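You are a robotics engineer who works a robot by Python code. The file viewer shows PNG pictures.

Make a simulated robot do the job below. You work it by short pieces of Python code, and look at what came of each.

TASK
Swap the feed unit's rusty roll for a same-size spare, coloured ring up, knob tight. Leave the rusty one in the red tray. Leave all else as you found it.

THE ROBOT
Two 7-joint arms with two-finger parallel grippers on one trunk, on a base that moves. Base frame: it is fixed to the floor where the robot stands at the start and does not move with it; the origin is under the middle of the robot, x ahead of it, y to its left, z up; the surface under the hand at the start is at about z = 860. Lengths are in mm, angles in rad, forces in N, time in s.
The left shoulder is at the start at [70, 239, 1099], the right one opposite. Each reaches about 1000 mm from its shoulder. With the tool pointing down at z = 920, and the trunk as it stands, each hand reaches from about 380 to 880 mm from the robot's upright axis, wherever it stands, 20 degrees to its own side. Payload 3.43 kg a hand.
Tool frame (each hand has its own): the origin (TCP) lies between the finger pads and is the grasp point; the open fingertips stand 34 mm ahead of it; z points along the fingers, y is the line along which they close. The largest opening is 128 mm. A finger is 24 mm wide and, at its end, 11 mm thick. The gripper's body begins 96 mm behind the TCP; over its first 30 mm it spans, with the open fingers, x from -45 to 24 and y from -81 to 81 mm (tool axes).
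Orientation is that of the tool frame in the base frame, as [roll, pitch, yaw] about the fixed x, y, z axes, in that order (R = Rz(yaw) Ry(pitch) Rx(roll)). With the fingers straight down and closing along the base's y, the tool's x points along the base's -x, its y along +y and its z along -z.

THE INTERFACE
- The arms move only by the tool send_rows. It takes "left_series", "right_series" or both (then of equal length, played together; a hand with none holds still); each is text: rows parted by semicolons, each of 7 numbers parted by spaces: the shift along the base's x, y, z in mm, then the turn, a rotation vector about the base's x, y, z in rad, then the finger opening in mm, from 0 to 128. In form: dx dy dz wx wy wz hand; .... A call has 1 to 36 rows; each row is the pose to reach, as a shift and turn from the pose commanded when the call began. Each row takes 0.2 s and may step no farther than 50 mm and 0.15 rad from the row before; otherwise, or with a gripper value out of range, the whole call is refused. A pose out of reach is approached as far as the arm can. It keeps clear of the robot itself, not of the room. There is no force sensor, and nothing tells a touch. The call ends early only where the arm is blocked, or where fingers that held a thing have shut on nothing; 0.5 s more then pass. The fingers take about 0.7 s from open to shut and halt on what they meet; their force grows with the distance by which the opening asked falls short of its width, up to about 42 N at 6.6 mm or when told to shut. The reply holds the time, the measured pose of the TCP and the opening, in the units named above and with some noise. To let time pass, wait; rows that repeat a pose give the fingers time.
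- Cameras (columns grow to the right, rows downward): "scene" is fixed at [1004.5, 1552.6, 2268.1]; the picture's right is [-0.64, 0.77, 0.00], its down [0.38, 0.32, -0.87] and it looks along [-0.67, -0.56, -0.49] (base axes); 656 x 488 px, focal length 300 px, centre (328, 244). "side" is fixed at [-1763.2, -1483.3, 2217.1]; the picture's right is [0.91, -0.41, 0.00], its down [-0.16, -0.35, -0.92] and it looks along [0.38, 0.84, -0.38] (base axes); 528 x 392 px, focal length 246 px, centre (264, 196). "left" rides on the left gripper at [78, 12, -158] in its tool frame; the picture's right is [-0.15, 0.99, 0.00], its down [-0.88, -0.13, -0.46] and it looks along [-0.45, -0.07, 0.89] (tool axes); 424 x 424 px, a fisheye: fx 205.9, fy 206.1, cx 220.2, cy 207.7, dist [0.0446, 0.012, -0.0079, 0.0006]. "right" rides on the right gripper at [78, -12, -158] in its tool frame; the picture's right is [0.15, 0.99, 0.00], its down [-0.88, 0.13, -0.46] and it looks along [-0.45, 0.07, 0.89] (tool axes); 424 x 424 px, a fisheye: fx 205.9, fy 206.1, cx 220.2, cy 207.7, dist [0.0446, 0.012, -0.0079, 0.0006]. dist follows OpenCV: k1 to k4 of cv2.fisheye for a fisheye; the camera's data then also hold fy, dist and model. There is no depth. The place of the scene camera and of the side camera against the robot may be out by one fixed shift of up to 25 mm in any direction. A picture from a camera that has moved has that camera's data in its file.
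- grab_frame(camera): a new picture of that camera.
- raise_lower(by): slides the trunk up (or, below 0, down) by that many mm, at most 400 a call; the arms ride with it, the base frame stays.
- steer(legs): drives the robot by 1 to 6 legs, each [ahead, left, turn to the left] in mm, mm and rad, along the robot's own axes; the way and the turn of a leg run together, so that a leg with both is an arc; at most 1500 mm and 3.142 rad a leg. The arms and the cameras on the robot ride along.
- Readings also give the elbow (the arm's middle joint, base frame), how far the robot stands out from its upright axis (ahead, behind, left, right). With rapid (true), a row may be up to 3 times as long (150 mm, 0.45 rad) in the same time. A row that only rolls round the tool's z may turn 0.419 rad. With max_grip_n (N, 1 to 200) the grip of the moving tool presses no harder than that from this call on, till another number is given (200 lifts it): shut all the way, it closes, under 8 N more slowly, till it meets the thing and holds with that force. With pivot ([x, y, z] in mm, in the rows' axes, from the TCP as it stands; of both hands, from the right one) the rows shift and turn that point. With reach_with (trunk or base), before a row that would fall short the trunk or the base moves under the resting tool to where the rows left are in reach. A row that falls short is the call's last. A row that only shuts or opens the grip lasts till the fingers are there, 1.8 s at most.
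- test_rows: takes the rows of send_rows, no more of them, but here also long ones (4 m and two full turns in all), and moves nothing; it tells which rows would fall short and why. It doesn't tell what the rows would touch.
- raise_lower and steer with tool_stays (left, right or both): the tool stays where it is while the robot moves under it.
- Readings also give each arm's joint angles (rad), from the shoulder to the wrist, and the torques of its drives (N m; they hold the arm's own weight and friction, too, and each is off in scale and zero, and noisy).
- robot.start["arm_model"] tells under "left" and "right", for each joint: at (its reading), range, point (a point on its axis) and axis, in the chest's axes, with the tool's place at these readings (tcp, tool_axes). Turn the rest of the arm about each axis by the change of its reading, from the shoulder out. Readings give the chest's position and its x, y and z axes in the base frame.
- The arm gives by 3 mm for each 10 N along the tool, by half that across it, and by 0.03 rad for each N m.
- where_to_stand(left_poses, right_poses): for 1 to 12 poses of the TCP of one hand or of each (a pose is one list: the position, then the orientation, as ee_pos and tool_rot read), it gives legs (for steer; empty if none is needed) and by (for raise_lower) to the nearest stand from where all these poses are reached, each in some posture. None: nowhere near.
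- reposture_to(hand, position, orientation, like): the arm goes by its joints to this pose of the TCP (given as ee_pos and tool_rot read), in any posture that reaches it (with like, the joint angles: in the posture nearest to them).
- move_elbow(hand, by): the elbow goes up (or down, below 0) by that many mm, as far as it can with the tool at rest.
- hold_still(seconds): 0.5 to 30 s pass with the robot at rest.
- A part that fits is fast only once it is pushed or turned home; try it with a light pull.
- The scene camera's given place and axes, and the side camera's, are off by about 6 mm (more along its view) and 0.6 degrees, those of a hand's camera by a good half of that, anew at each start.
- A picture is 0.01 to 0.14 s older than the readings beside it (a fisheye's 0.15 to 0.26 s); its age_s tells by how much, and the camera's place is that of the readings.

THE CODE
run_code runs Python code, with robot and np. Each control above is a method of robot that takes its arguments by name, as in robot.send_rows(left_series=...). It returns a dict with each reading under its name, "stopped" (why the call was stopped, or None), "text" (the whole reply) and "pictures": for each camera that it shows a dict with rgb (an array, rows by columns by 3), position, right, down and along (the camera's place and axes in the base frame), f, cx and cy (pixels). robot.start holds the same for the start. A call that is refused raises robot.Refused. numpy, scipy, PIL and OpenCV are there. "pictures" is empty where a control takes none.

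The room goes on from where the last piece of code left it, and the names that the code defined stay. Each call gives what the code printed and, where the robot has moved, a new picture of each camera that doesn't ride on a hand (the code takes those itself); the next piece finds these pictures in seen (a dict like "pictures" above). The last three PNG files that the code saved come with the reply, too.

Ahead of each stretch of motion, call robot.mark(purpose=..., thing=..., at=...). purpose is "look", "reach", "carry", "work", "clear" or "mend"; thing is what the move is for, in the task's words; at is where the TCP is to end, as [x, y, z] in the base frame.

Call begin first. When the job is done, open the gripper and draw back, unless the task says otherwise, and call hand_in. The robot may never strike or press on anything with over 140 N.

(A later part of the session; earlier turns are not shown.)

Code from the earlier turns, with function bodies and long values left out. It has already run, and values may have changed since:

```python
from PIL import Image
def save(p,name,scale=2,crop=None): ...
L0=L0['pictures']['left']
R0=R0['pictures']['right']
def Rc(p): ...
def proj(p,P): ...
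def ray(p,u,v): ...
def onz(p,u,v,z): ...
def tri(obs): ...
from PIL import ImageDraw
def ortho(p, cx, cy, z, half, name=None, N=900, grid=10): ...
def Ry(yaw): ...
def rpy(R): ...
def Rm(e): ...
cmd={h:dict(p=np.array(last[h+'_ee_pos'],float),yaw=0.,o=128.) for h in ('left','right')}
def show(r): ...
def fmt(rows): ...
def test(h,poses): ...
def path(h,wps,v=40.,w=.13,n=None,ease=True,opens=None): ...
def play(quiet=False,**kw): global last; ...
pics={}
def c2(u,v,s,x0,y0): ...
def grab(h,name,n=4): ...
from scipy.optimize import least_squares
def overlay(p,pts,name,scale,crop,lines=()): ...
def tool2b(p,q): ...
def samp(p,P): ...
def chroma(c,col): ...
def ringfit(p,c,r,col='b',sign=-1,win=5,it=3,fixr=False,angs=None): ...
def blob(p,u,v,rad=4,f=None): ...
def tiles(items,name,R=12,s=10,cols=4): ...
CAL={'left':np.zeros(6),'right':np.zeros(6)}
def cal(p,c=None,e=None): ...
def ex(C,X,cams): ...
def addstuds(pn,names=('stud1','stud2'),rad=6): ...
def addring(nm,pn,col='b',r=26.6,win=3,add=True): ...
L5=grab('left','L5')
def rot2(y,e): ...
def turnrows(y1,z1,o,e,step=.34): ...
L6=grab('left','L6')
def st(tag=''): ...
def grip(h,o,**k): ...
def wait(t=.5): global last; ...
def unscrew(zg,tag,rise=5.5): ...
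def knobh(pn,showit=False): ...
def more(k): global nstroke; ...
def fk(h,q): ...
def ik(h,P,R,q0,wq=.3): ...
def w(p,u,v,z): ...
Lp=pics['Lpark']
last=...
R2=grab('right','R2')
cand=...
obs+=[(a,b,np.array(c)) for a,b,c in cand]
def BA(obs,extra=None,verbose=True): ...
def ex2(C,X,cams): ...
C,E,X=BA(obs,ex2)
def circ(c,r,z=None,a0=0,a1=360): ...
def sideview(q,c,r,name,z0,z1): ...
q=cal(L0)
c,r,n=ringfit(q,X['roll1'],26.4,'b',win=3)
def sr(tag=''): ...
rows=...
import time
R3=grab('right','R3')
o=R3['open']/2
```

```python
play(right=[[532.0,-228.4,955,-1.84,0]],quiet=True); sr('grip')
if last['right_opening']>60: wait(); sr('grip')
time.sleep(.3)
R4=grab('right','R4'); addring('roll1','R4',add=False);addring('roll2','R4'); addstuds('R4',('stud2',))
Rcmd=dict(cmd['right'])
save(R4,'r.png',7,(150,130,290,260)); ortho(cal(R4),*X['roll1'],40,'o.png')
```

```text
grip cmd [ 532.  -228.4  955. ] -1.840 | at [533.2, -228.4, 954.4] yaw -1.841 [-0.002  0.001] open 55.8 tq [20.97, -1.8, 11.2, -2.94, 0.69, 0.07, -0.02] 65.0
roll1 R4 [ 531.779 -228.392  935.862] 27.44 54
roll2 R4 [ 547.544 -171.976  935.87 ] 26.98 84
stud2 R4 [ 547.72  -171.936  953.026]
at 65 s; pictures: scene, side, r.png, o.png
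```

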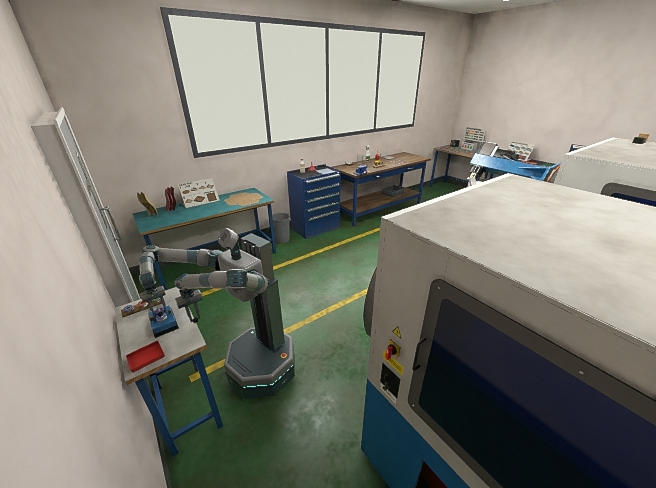

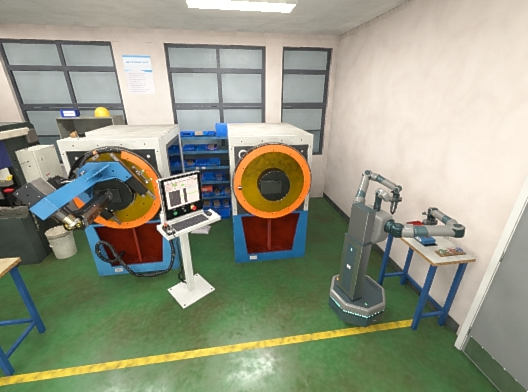

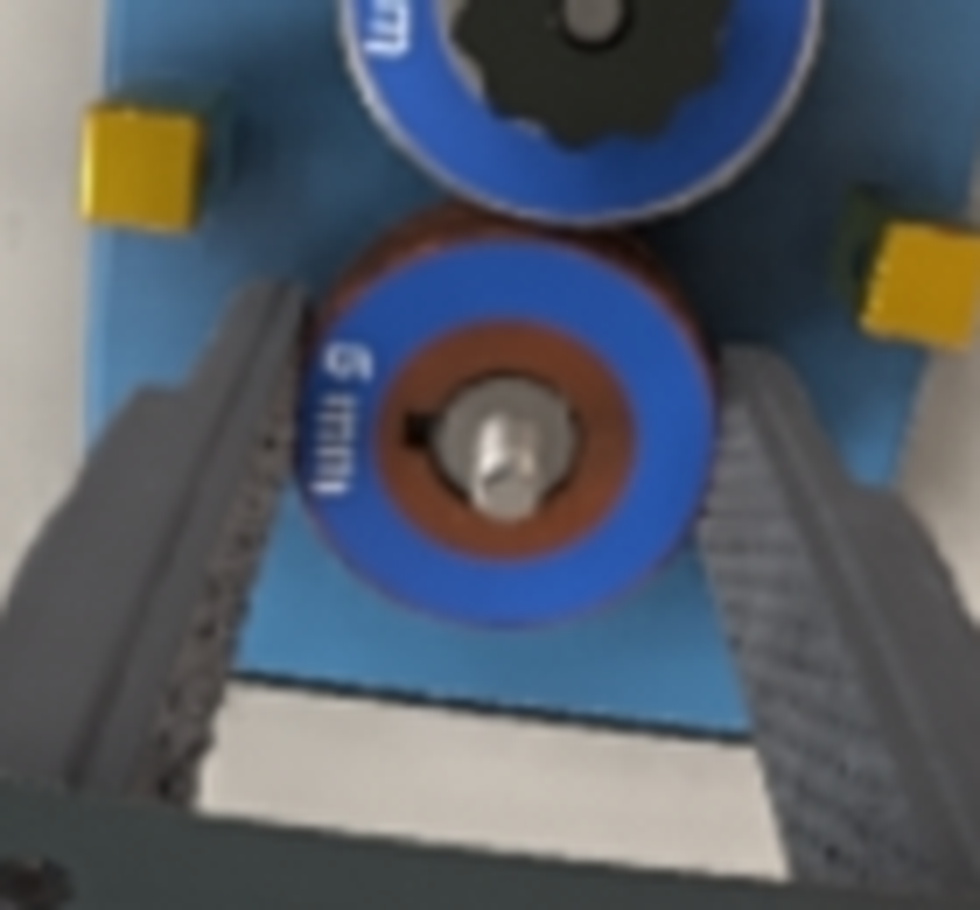

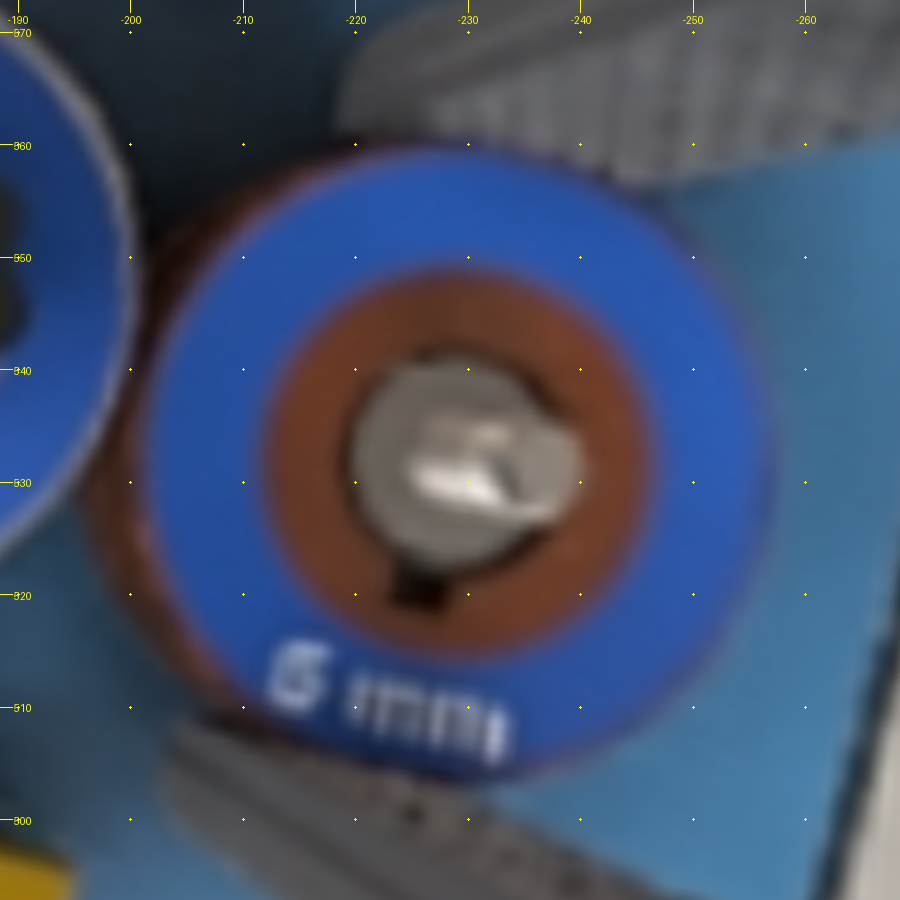

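```python
robot.mark(purpose='work',thing='rusty roll',at=[533,-228.4,1002])
play(right=[[532,-228.4,z,-1.84,0] for z in(958,963,970,978,988,1002)],quiet=True); sr('up')
R5=grab('right','R5',2); save(R5,'r.png',7,(150,130,290,260))
def held(p,z=18.6):
    q=cal(p); c0=tool2b(p,(0,0,z)); c,r,n=ringfit(q,c0,17.3,'b',sign=1,win=4,it=4); 
    return Rm(p['rot']).T@(c-p['ee']),round(r,2),n
print(held(R4),held(R5))
if last['right_ee_pos'][2]>998 and last['right_opening']>52 and held(R5)[2]>60:
    robot.mark(purpose='carry',thing='rusty roll',at=[725,10,900])
    play(right=path('right',[(545,-218,1022,-1.84,0),(600,-150,1025,-1.8,0),(700,-20,1000,-1.74,0),(722,7,965,-1.73,0),(725,10,925,-1.73,0)],v=42),quiet=True); sr('tray')
    time.sleep(.3); R6=grab('right','R6',2); save(R6,'r2.png',2.4); Lq=grab('left','Lq',2); save(Lq,'l.png',6,(290,100,424,240)); print(held(R6))
```

```text
up cmd [ 532.  -228.4 1002. ] -1.840 | at [530.5, -227.4, 1002.3] yaw -1.841 [-0.004  0.001] open 55.8 tq [22.18, -2.9, 11.74, -3.51, 0.34, -0.07, -0.02] 66.8
(array([-1.018, -1.29 , 18.603]), np.float64(17.02), 90) (array([-0.771,  0.012, 18.6  ]), np.float64(16.91), 90)
tray cmd [725.  10. 925.] -1.730 | at [723.5, 10.8, 926.5] yaw -1.730 [-0.    -0.003] open 55.8 tq [31.44, 1.68, 10.38, -1.99, 0.28, -0.23, 0.0] 70.1
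(array([ 0.932, -0.35 , 18.597]), np.float64(16.76), 90)
at 70 s; pictures: scene, side, r.png, r2.png, l.png
```

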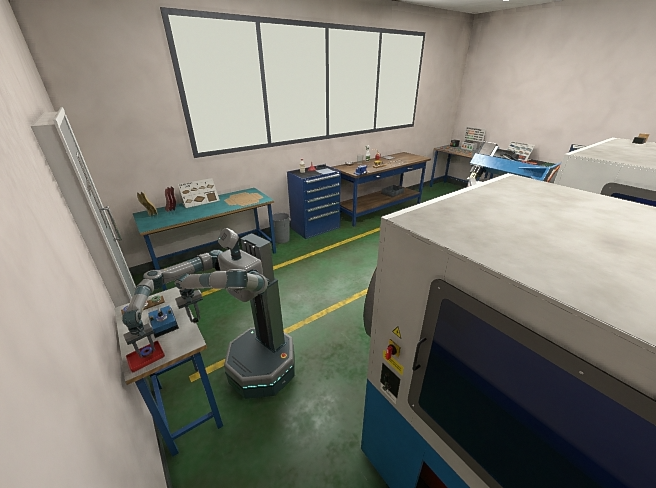

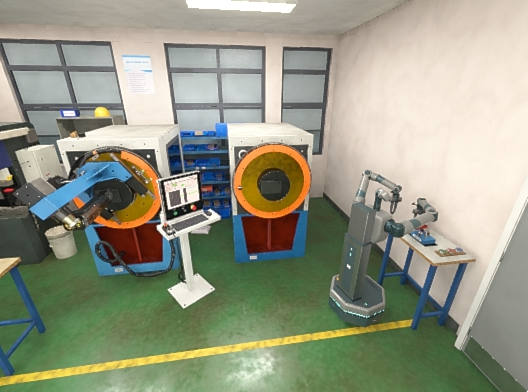

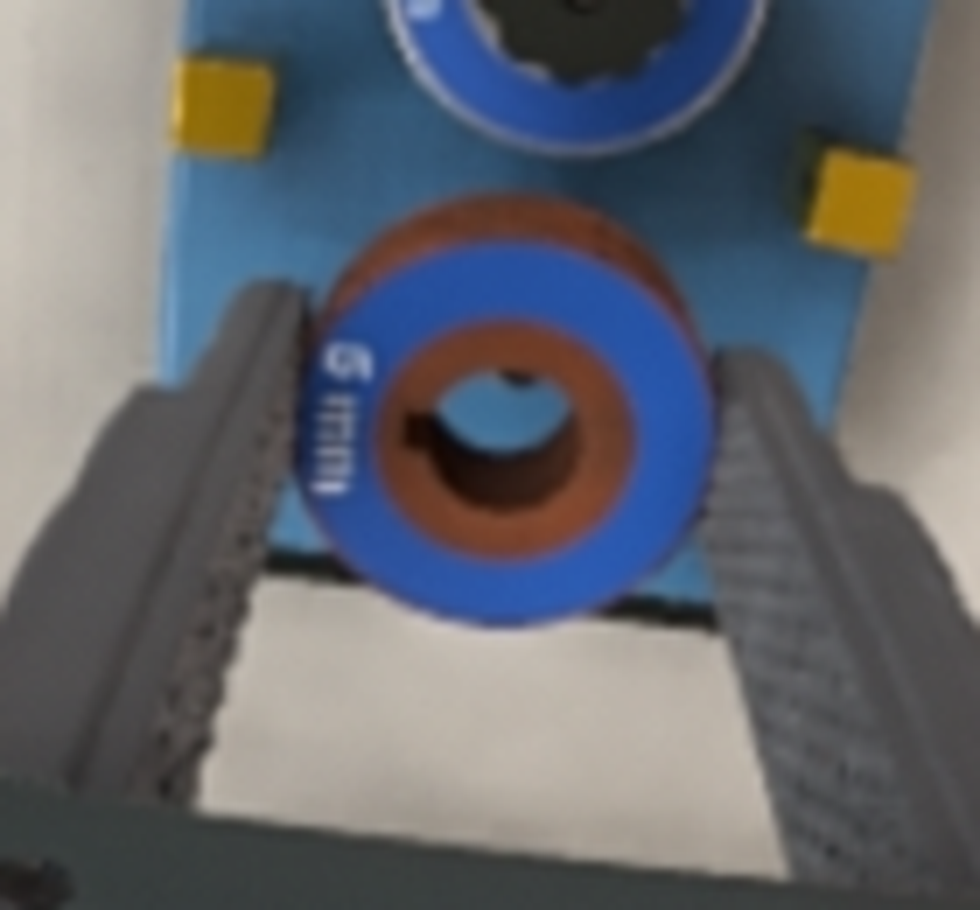

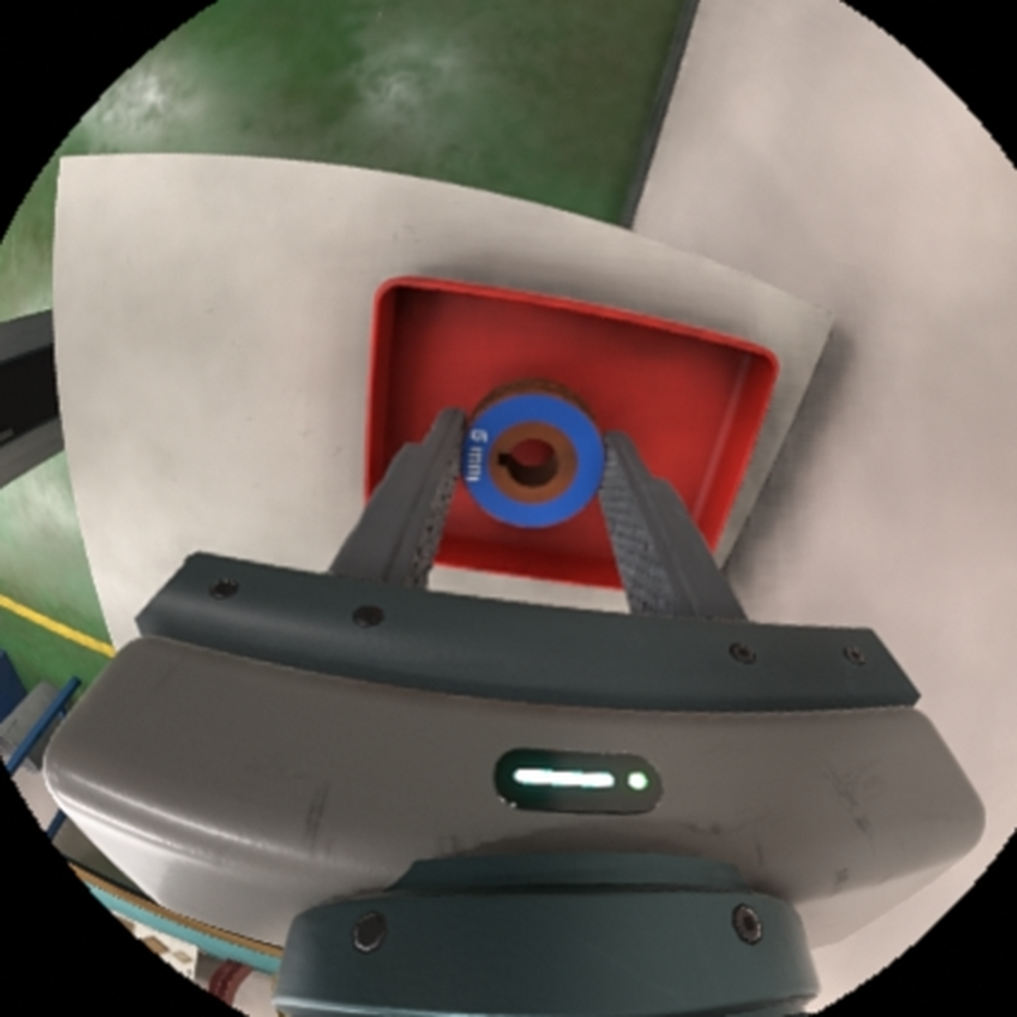

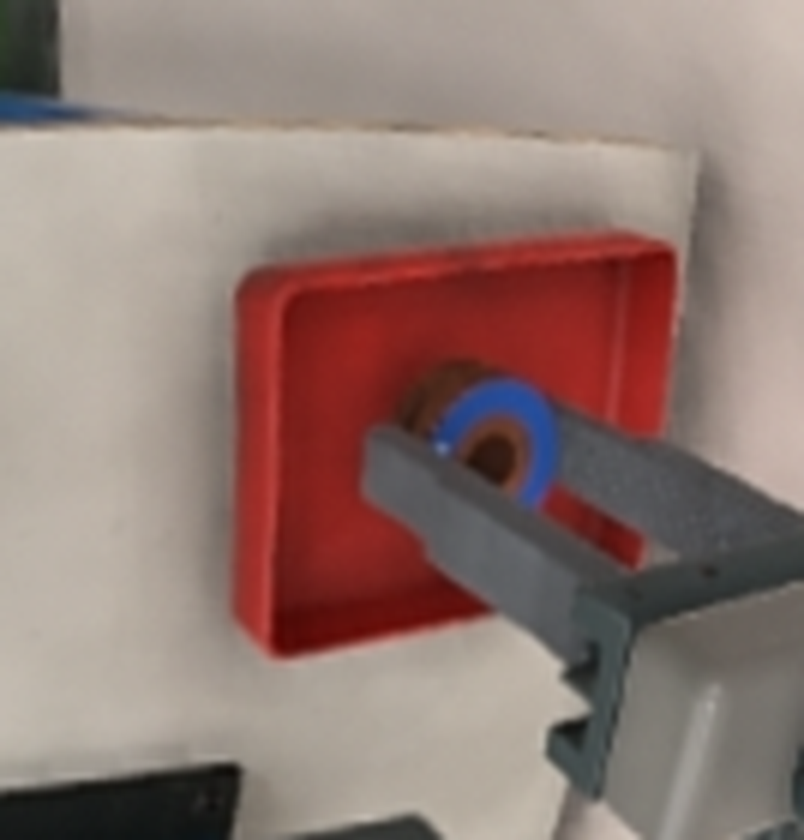

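```python
TC={}
for h,p in(('left',L0),('right',R0)):
    Rt=Rm(p['rot']); TC[h]=(Rt.T@(np.array(p['position'])-p['ee']),Rt.T@Rc(p).T); print(h,TC[h][0])
def fixpose(p):
    t,Rr=TC[p['hand']]; U,_,V=np.linalg.svd(Rc(p).T@Rr.T); Rt=U@V
    p['ee']=np.array(p['position'])-Rt@t; p['rot']=rpy(Rt)
for k,p in pics.items():
    old=p['ee'].copy(); fixpose(p)
    if k in('R3','R4','R5','R6','Kref','L2','L3'): print(k,old,p['ee'])
_grab=grab
def grab(h,name,n=3):
    p=_grab(h,name,n); fixpose(p); return p
print(held(R4),held(R5),held(R6))
robot.mark(purpose='carry',thing='rusty roll',at=[725,10,899])
play(right=[[725,10,z,-1.73,0] for z in(916,908,903,900,897.5)],quiet=True); sr('down')
time.sleep(.3); R7=grab('right','R7',2); print(R7['ee'],held(R7)); Lq=grab('left','Lq',2); save(Lq,'l.png',6,(290,100,424,240))
```

```text
left [  78.808   12.155 -157.412]
right [  77.224  -10.001 -158.862]
L2 [ 532.4 -225.4 1004.4] [ 532.228 -225.102 1003.773]
L3 [ 533.  -227.5  975.9] [ 533.699 -228.158  974.755]
Kref [ 532.2 -228.5  985.5] [ 533.317 -229.425  983.86 ]
R3 [ 534.7 -229.3  955.2] [ 531.169 -227.318  955.535]
R4 [ 533.2 -228.4  954.4] [ 530.925 -227.179  955.104]
R5 [ 530.5 -227.4 1002.3] [ 529.449 -226.961 1001.381]
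R6 [723.5  10.8 926.5] [722.343  12.117 923.762]
(array([-1.336,  1.196, 18.593]), np.float64(16.95), 90) (array([-1.338,  1.225, 18.589]), np.float64(17.0), 90) (array([-1.35 ,  1.206, 18.603]), np.float64(17.02), 90)
down cmd [725.   10.  897.5] -1.730 | at [724.1, 9.4, 903.0] yaw -1.728 [-0.004 -0.   ] open 55.8 tq [24.55, -0.06, 7.32, -2.84, 0.07, -0.43, 0.0] 71.3
[723.132  10.44  903.854] (array([-1.348,  1.2  , 18.598]), np.float64(17.0), 90)
at 71 s; pictures: scene, side, l.png
```

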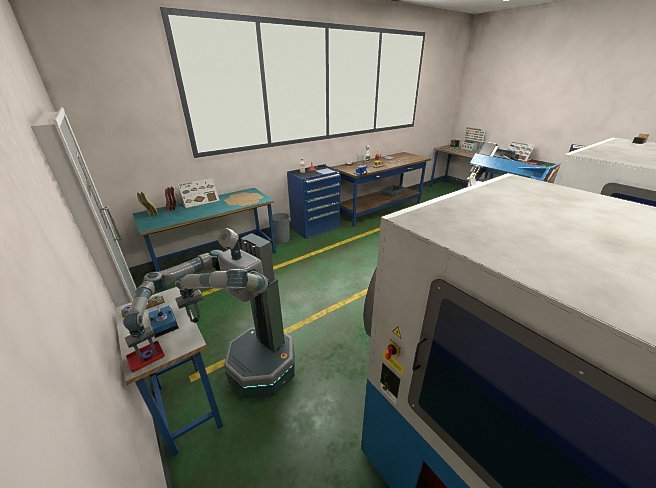

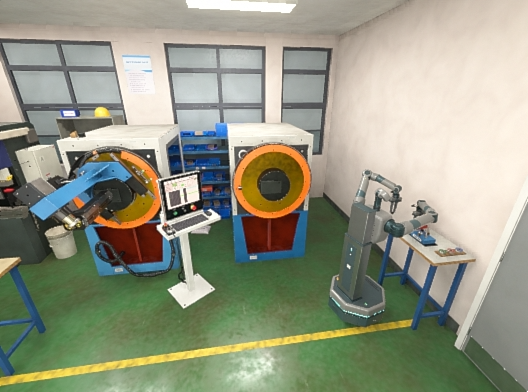

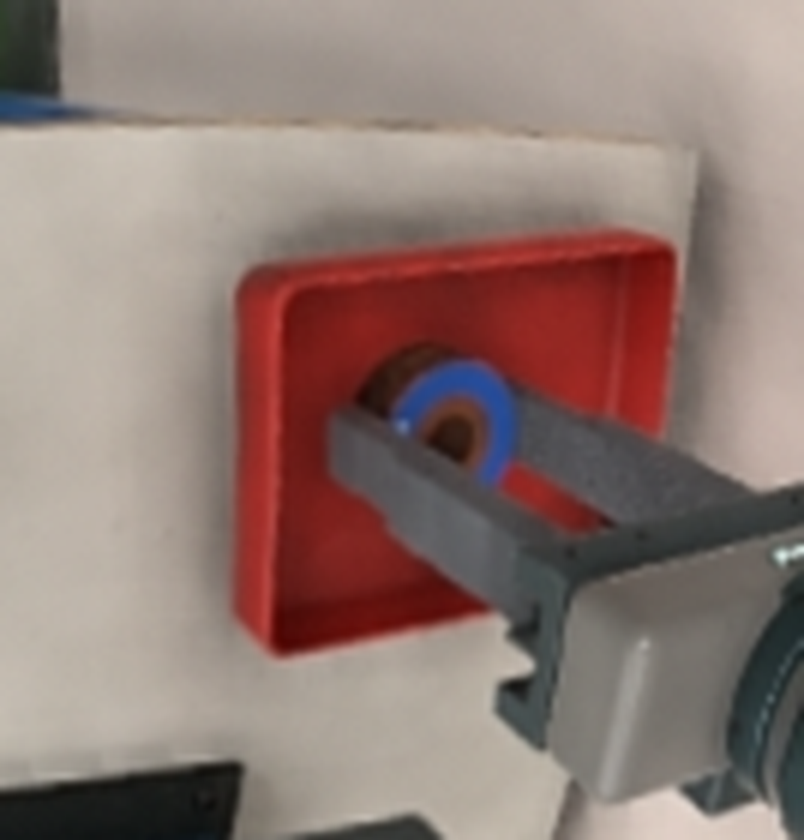

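```python
TC['left']=(np.array([78,12,-158.]),TC['left'][1]);TC['right']=(np.array([78,-12,-158.]),TC['right'][1])
for p in pics.values(): fixpose(p)
robot.mark(purpose='clear',thing='rusty roll',at=[722,5,970])
play(right=[[725,10,901.5,-1.73,74]],quiet=True); sr('open')
if last['right_opening']<68: wait()
assert last['right_opening']>68
robot.mark(purpose='reach',thing='same-size spare roll',at=[638.5,-481,950])
rows=path('right',[(724,8,950,-1.73,76),(712,-25,990,-1.78,76),(685,-150,1020,-1.98,76),(655,-330,1015,-2.26,76),(641,-455,985,-2.42,76),(638.5,-481,950,-2.44,76)],v=44)
play(right=rows,quiet=True); sr('over')
time.sleep(.3); R8=grab('right','R8'); addring('blue','R8',win=5); addring('red','R8','r',win=5);addring('green','R8','g',win=5)
print(R8['ee'],R4['ee'],held(R4))
save(R8,'r.png',2.4); ortho(cal(R8),*X['blue'],40,'o.png'); Lq=grab('left','Lq',2); save(Lq,'l.png',6,(290,100,424,240))
```

```text
open cmd [725.   10.  901.5] -1.730 | at [724.5, 8.4, 902.1] yaw -1.728 [-0.004 -0.002] open 73.8 tq [28.54, 0.83, 9.62, -2.19, 0.38, -0.16, 0.01] 72.3
over cmd [ 638.5 -481.   950. ] -2.440 | at [638.5, -481.1, 949.3] yaw -2.437 [0.003 0.001] open 76.3 tq [20.49, -4.66, 10.4, -1.57, 0.32, -0.2, 0.01] 76.7
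blue R8 [ 637.647 -477.806  891.581] 26.78 85
red R8 [ 555.089 -455.495  891.562] 26.51 35
green R8 [ 472.556 -432.977  891.566] 26.15 39
[ 638.52  -479.216  950.545] [ 532.649 -228.459  955.958] (array([-0.197, -0.866, 18.602]), np.float64(16.87), 90)
at 77 s; pictures: scene, side, r.png, o.png, l.png
```

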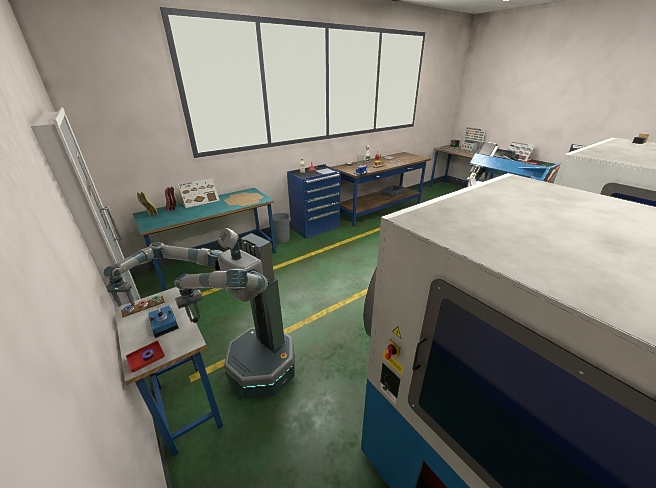

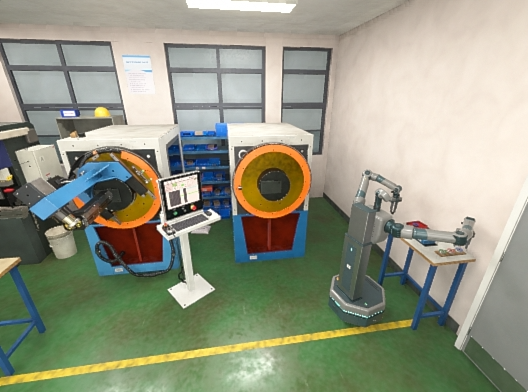

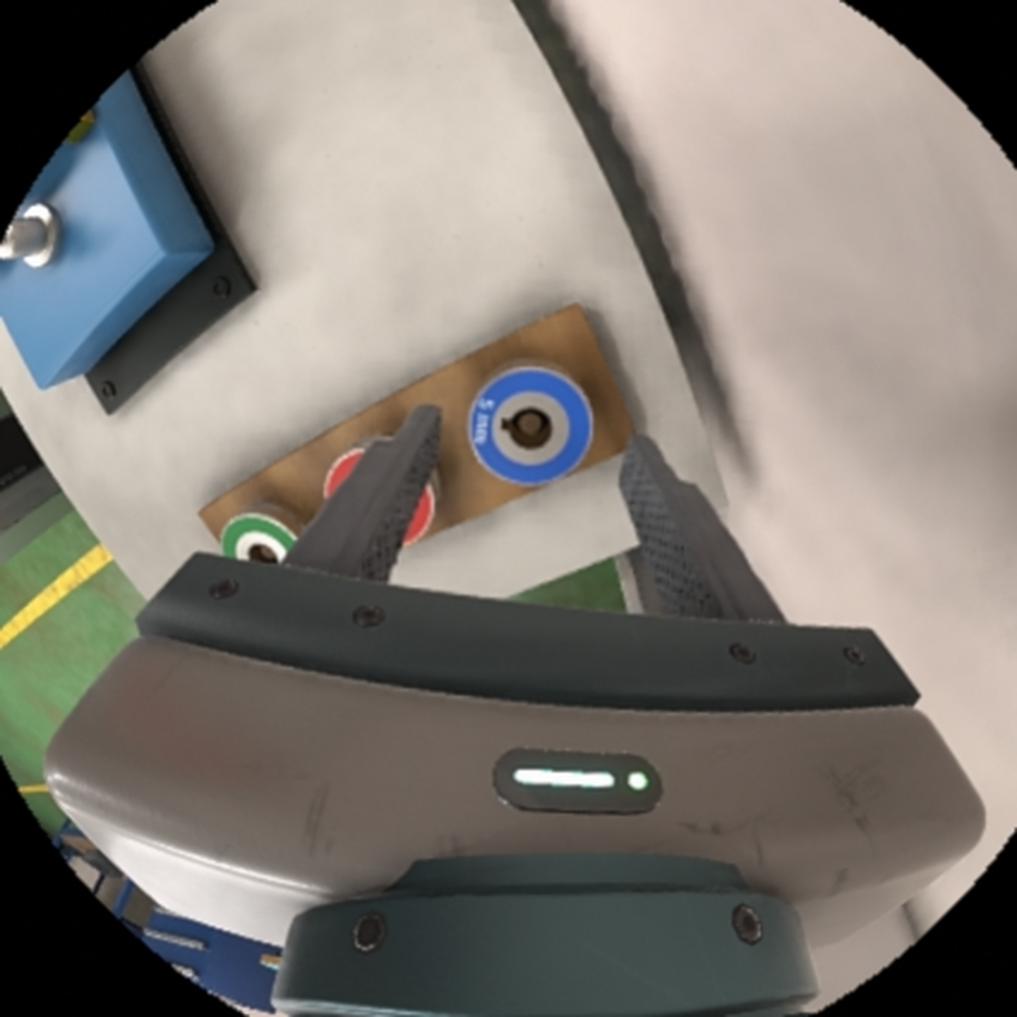

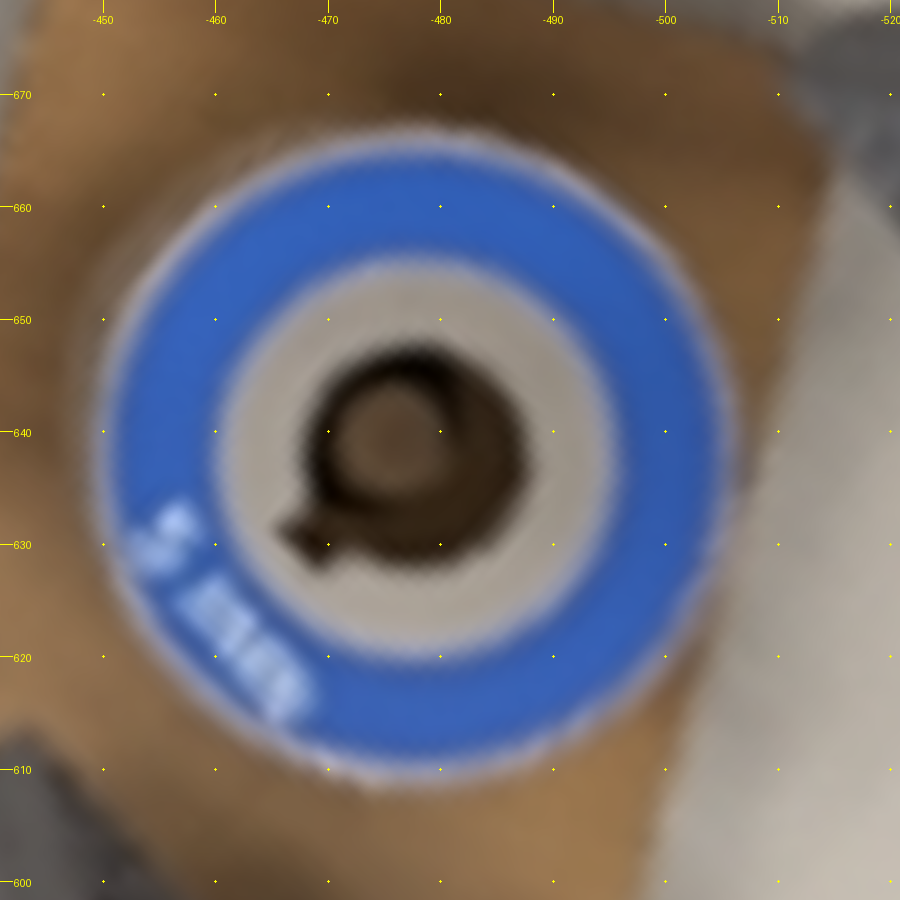

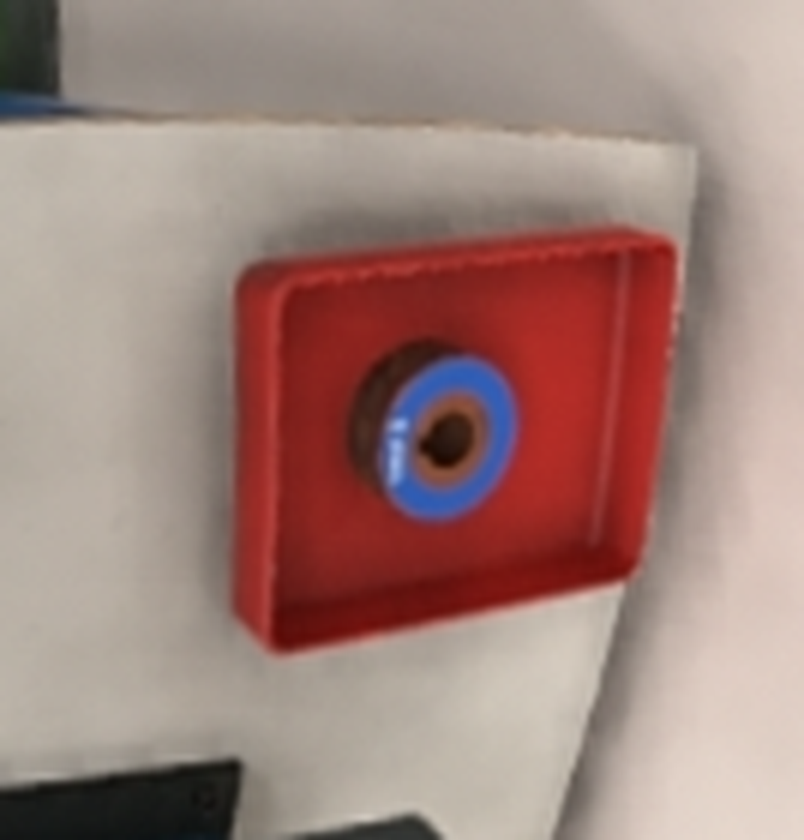

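```python
robot.mark(purpose='reach',thing='same-size spare roll',at=[638,-480,911])
play(right=[[638.2,-480.3,940,-2.46,74],[638,-480,925,-2.477,72],[638,-480,915,-2.477,72],[638,-480,911,-2.477,72]],quiet=True); sr('down')
time.sleep(.3); R9=grab('right','R9'); h9=held(R9,R9['ee'][2]-891.6); print(R9['ee'],h9,held(R4,R4['ee'][2]-935.9))
save(R9,'r.png',7,(150,130,290,260))
```

```text
down cmd [ 638. -480.  911.] -2.477 | at [638.3, -481.2, 910.9] yaw -2.474 [-0.001  0.003] open 70.8 tq [20.62, -3.11, 10.8, -1.77, 0.28, -0.22, -0.01] 78.2
[ 638.172 -479.664  911.093] (array([-0.574, -0.484, 19.493]), np.float64(18.13), 90) (array([-0.814, -0.76 , 20.058]), np.float64(17.01), 90)
at 78 s; pictures: scene, side, r.png
```

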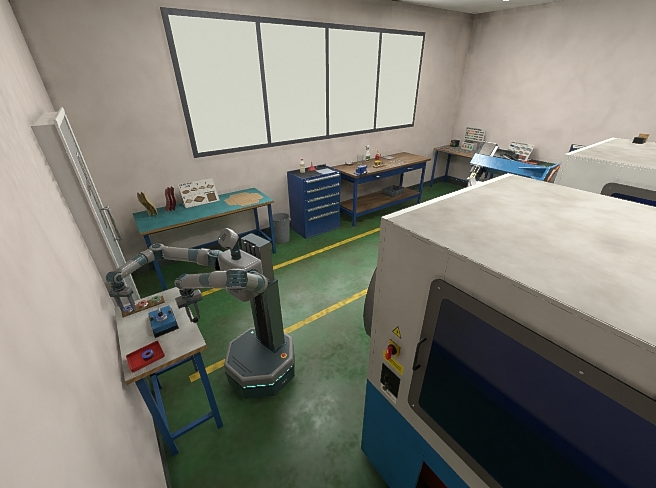

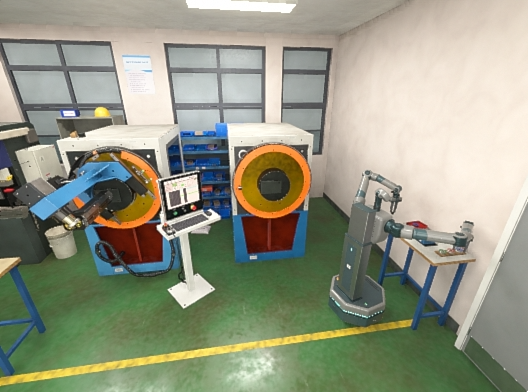

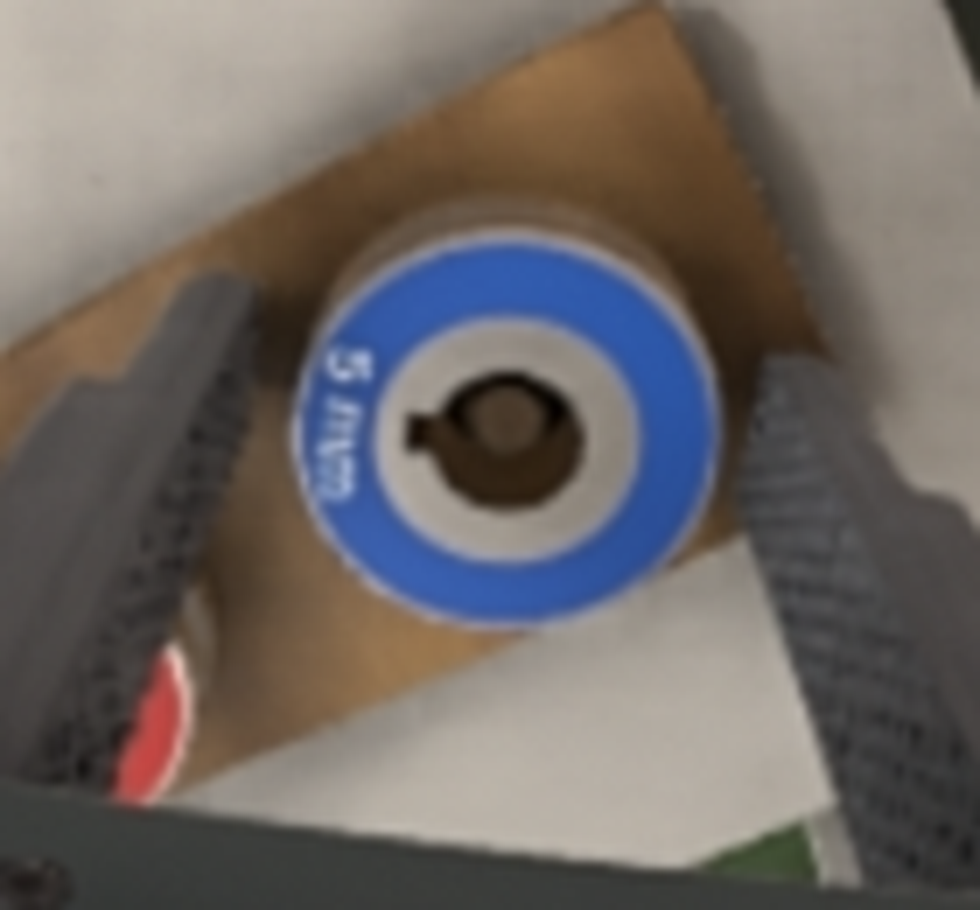

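```python
grip('right',0); sr('grip')
if last['right_opening']>60: wait(); sr('grip')
assert 52<last['right_opening']<59
robot.mark(purpose='carry',thing='same-size spare roll',at=[523,-264,1004])
play(right=[[638,-480,916,-2.477,0],[638,-480,928,-2.477,0],[638,-480,948,-2.477,0],[630,-466,977,-2.43,0],[612,-433,997,-2.32,0],[591,-393,1008,-2.19,0],[570,-353,1010,-2.06,0],[548,-313,1008,-1.94,0],[531,-280,1005,-1.86,0],[523,-264,1004,-1.84,0]],quiet=True); sr('near')
time.sleep(.3); R10=grab('right','R10'); print(R10['ee'],held(R10,20),held(R4,20)); addring('roll2','R10')
save(R10,'r.png',7,(150,100,290,230)); ortho(cal(R10),532.8,-228.5,930,25,'o.png',grid=5)
```

```text
grip cmd [ 638. -480.  911.] -2.477 | at [638.3, -481.1, 910.9] yaw -2.474 [-0.001  0.003] open 56.0 tq [21.29, -3.55, 11.84, -2.09, 0.25, -0.2, -0.02] 79.2
near cmd [ 523. -264. 1004.] -1.840 | at [523.7, -261.6, 1005.9] yaw -1.838 [-0.002  0.004] open 56.0 tq [21.36, -4.12, 11.59, -3.99, 0.11, -0.13, 0.09] 81.8
[ 523.661 -262.152 1007.091] (array([-0.584, -0.737, 20.   ]), np.float64(18.14), 90) (array([-0.791, -0.765, 20.   ]), np.float64(17.0), 90)
roll2 R10 [ 546.672 -171.661  935.87 ] 26.62 88
at 82 s; pictures: scene, side, r.png, o.png
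```

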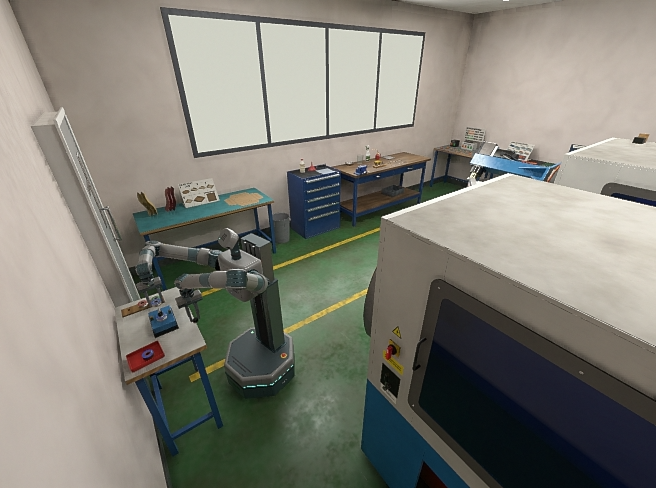

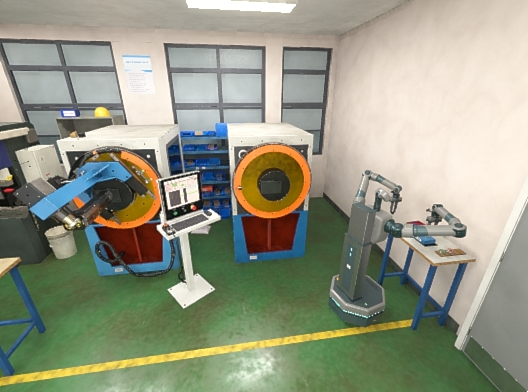

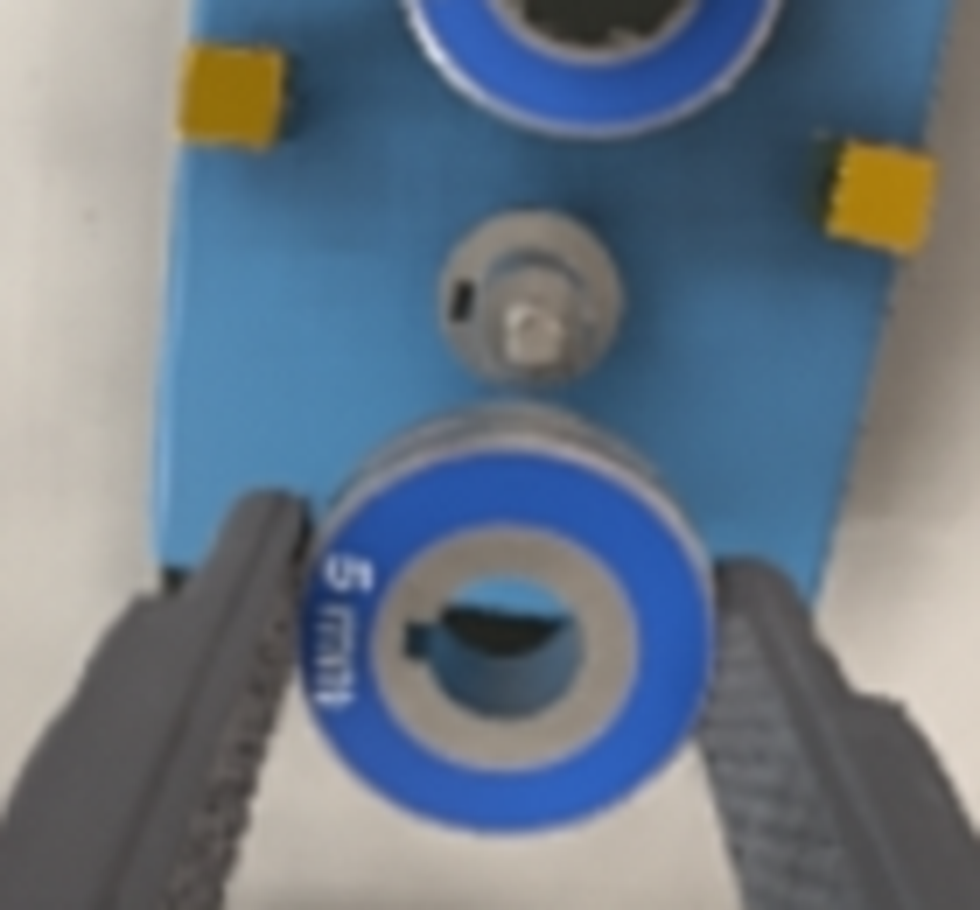

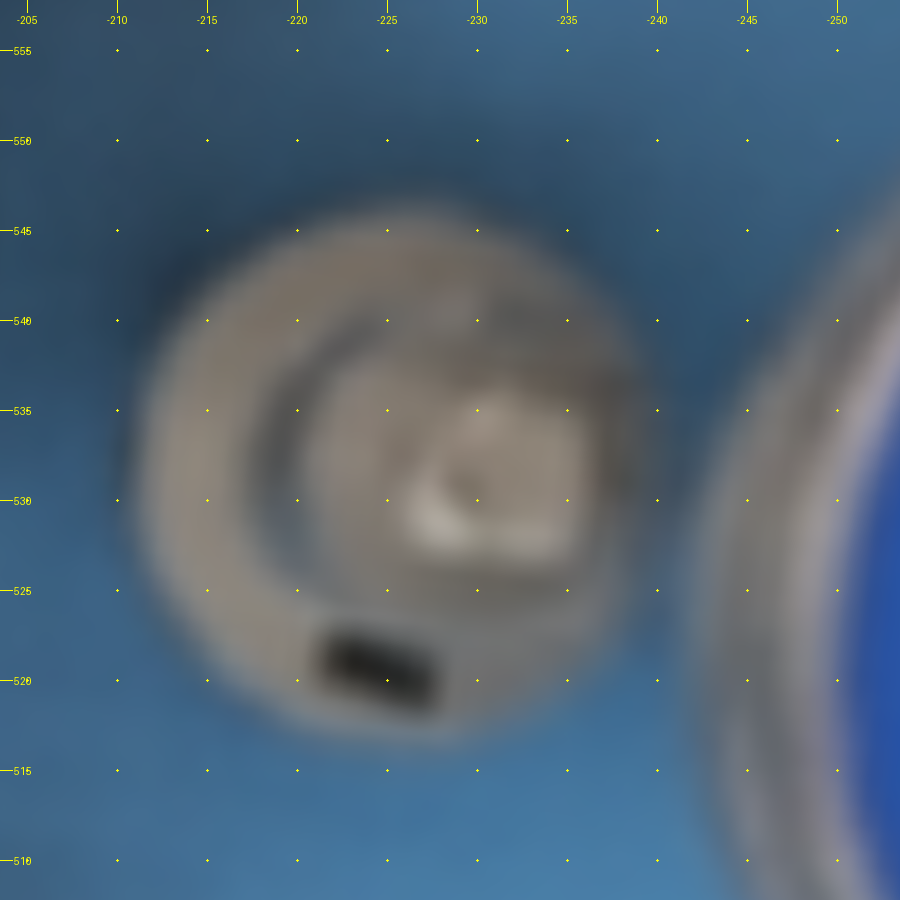

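```python
def keyang(p,z=20):
    q=cal(p); c=tool2b(p,held(p,z)[0]); a=np.radians(np.linspace(135,195,241)+np.degrees(p['cmd']['yaw']+1.84)); rr=np.linspace(11.3,12.8,6)
    U=np.stack([np.cos(a),np.sin(a),0*a],1); v=samp(q,c+U[:,None]*rr[None,:,None])[...,0].mean(1)
    w=np.clip((np.percentile(v,70)+v.min())/2-v,0,None); return np.degrees((a*w).sum()/w.sum())
print(keyang(R3),keyang(R4),keyang(R5),keyang(R10))
def rel(p):
    q=cal(p); c=tool2b(p,held(p,20)[0]); c2_,r,n=ringfit(q,X['roll2'],26.8,'b',win=4,it=4)
    return (c-c2_)[:2],round(r,2)
print('ref',rel(R4),rel(R3),rel(R5),'BA',(X['stud1']-X['stud2'])[:2])
robot.mark(purpose='carry',thing='same-size spare roll',at=[532,-228.5,980])
play(right=[[527,-249,1002,-1.84,0],[531,-232,1000,-1.84,0],[531.6,-229,997,-1.84,0],[531.6,-229,991,-1.84,0],[531.6,-229,984,-1.84,0],[531.6,-229,979,-1.84,0]],quiet=True); sr('over')
time.sleep(.3); R11=grab('right','R11'); print(R11['ee'],held(R11,20),rel(R11),keyang(R11))
save(R11,'r.png',7,(150,130,290,260))
```

```text
164.35601455036755 164.30216921940524 163.70827304205085 164.66388259850123
ref (array([-15.898, -56.973]), np.float64(26.98)) (array([-15.52 , -56.715]), np.float64(26.83)) (array([-17.52 , -56.534]), np.float64(26.61)) BA [-15.708 -56.686]
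over cmd [ 531.6 -229.   979. ] -1.840 | at [533.0, -228.2, 978.2] yaw -1.838 [-0.002  0.002] open 56.0 tq [21.2, -3.72, 11.72, -3.33, 0.21, -0.3, -0.03] 83.6
[ 533.693 -228.321  979.611] (array([-0.583, -0.747, 19.999]), np.float64(18.17), 90) (array([-16.106, -57.444]), np.float64(26.5)) 164.61009179245033
at 84 s; pictures: scene, side, r.png
```

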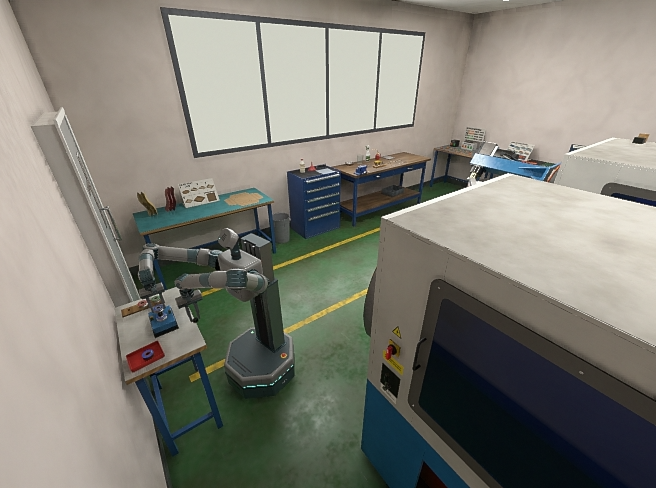

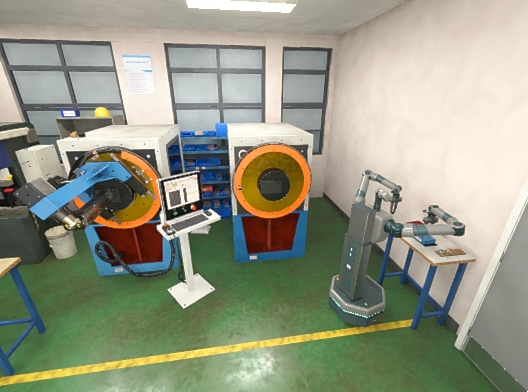

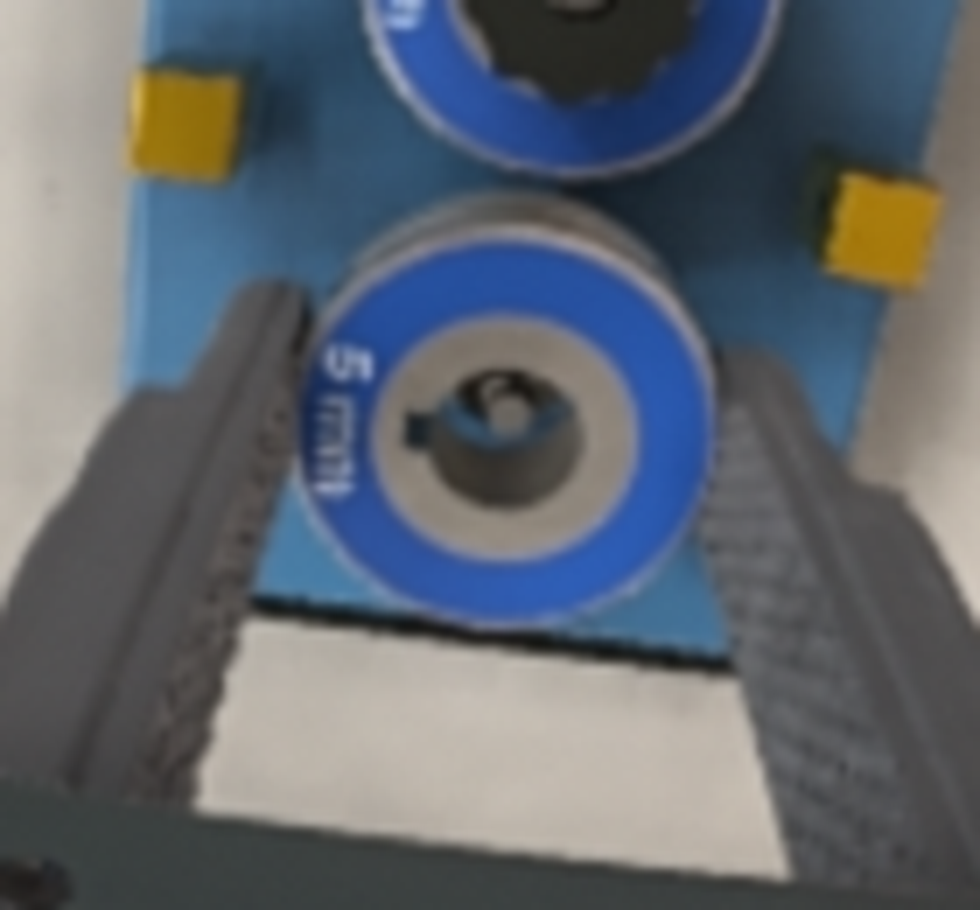

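```python
robot.mark(purpose='work',thing='same-size spare roll',at=[533,-228.4,954])
xy=(531.9,-228.5)
play(right=[[*xy,z,-1.843,0] for z in(977,974,971,968,966)],quiet=True); sr('in')
if last['right_ee_pos'][2]<968.5:
    play(right=[[*xy,z,-1.843,0] for z in(963,960,957,954,951.5)],quiet=True); sr('home')
time.sleep(.3); R12=grab('right','R12'); print(R12['ee'],held(R12,20),rel(R12),keyang(R12))
save(R12,'r.png',7,(150,130,290,260))
```

```text
in cmd [ 531.9 -228.5  966. ] -1.843 | at [531.8, -228.8, 967.6] yaw -1.838 [0.002 0.001] open 56.0 tq [20.7, -2.42, 10.72, -1.78, 0.98, -0.3, 0.0] 84.8
home cmd [ 531.9 -228.5  951.5] -1.843 | at [532.3, -229.1, 955.5] yaw -1.838 [0.003 0.   ] open 56.0 tq [18.32, -3.53, 9.55, -0.53, 1.95, -0.58, 0.01] 86.0
[ 532.202 -227.882  955.803] (array([-0.569, -0.745, 19.995]), np.float64(18.14), 90) (array([-15.84 , -56.971]), np.float64(26.68)) 164.1793956106402
at 86 s; pictures: scene, side, r.png
```

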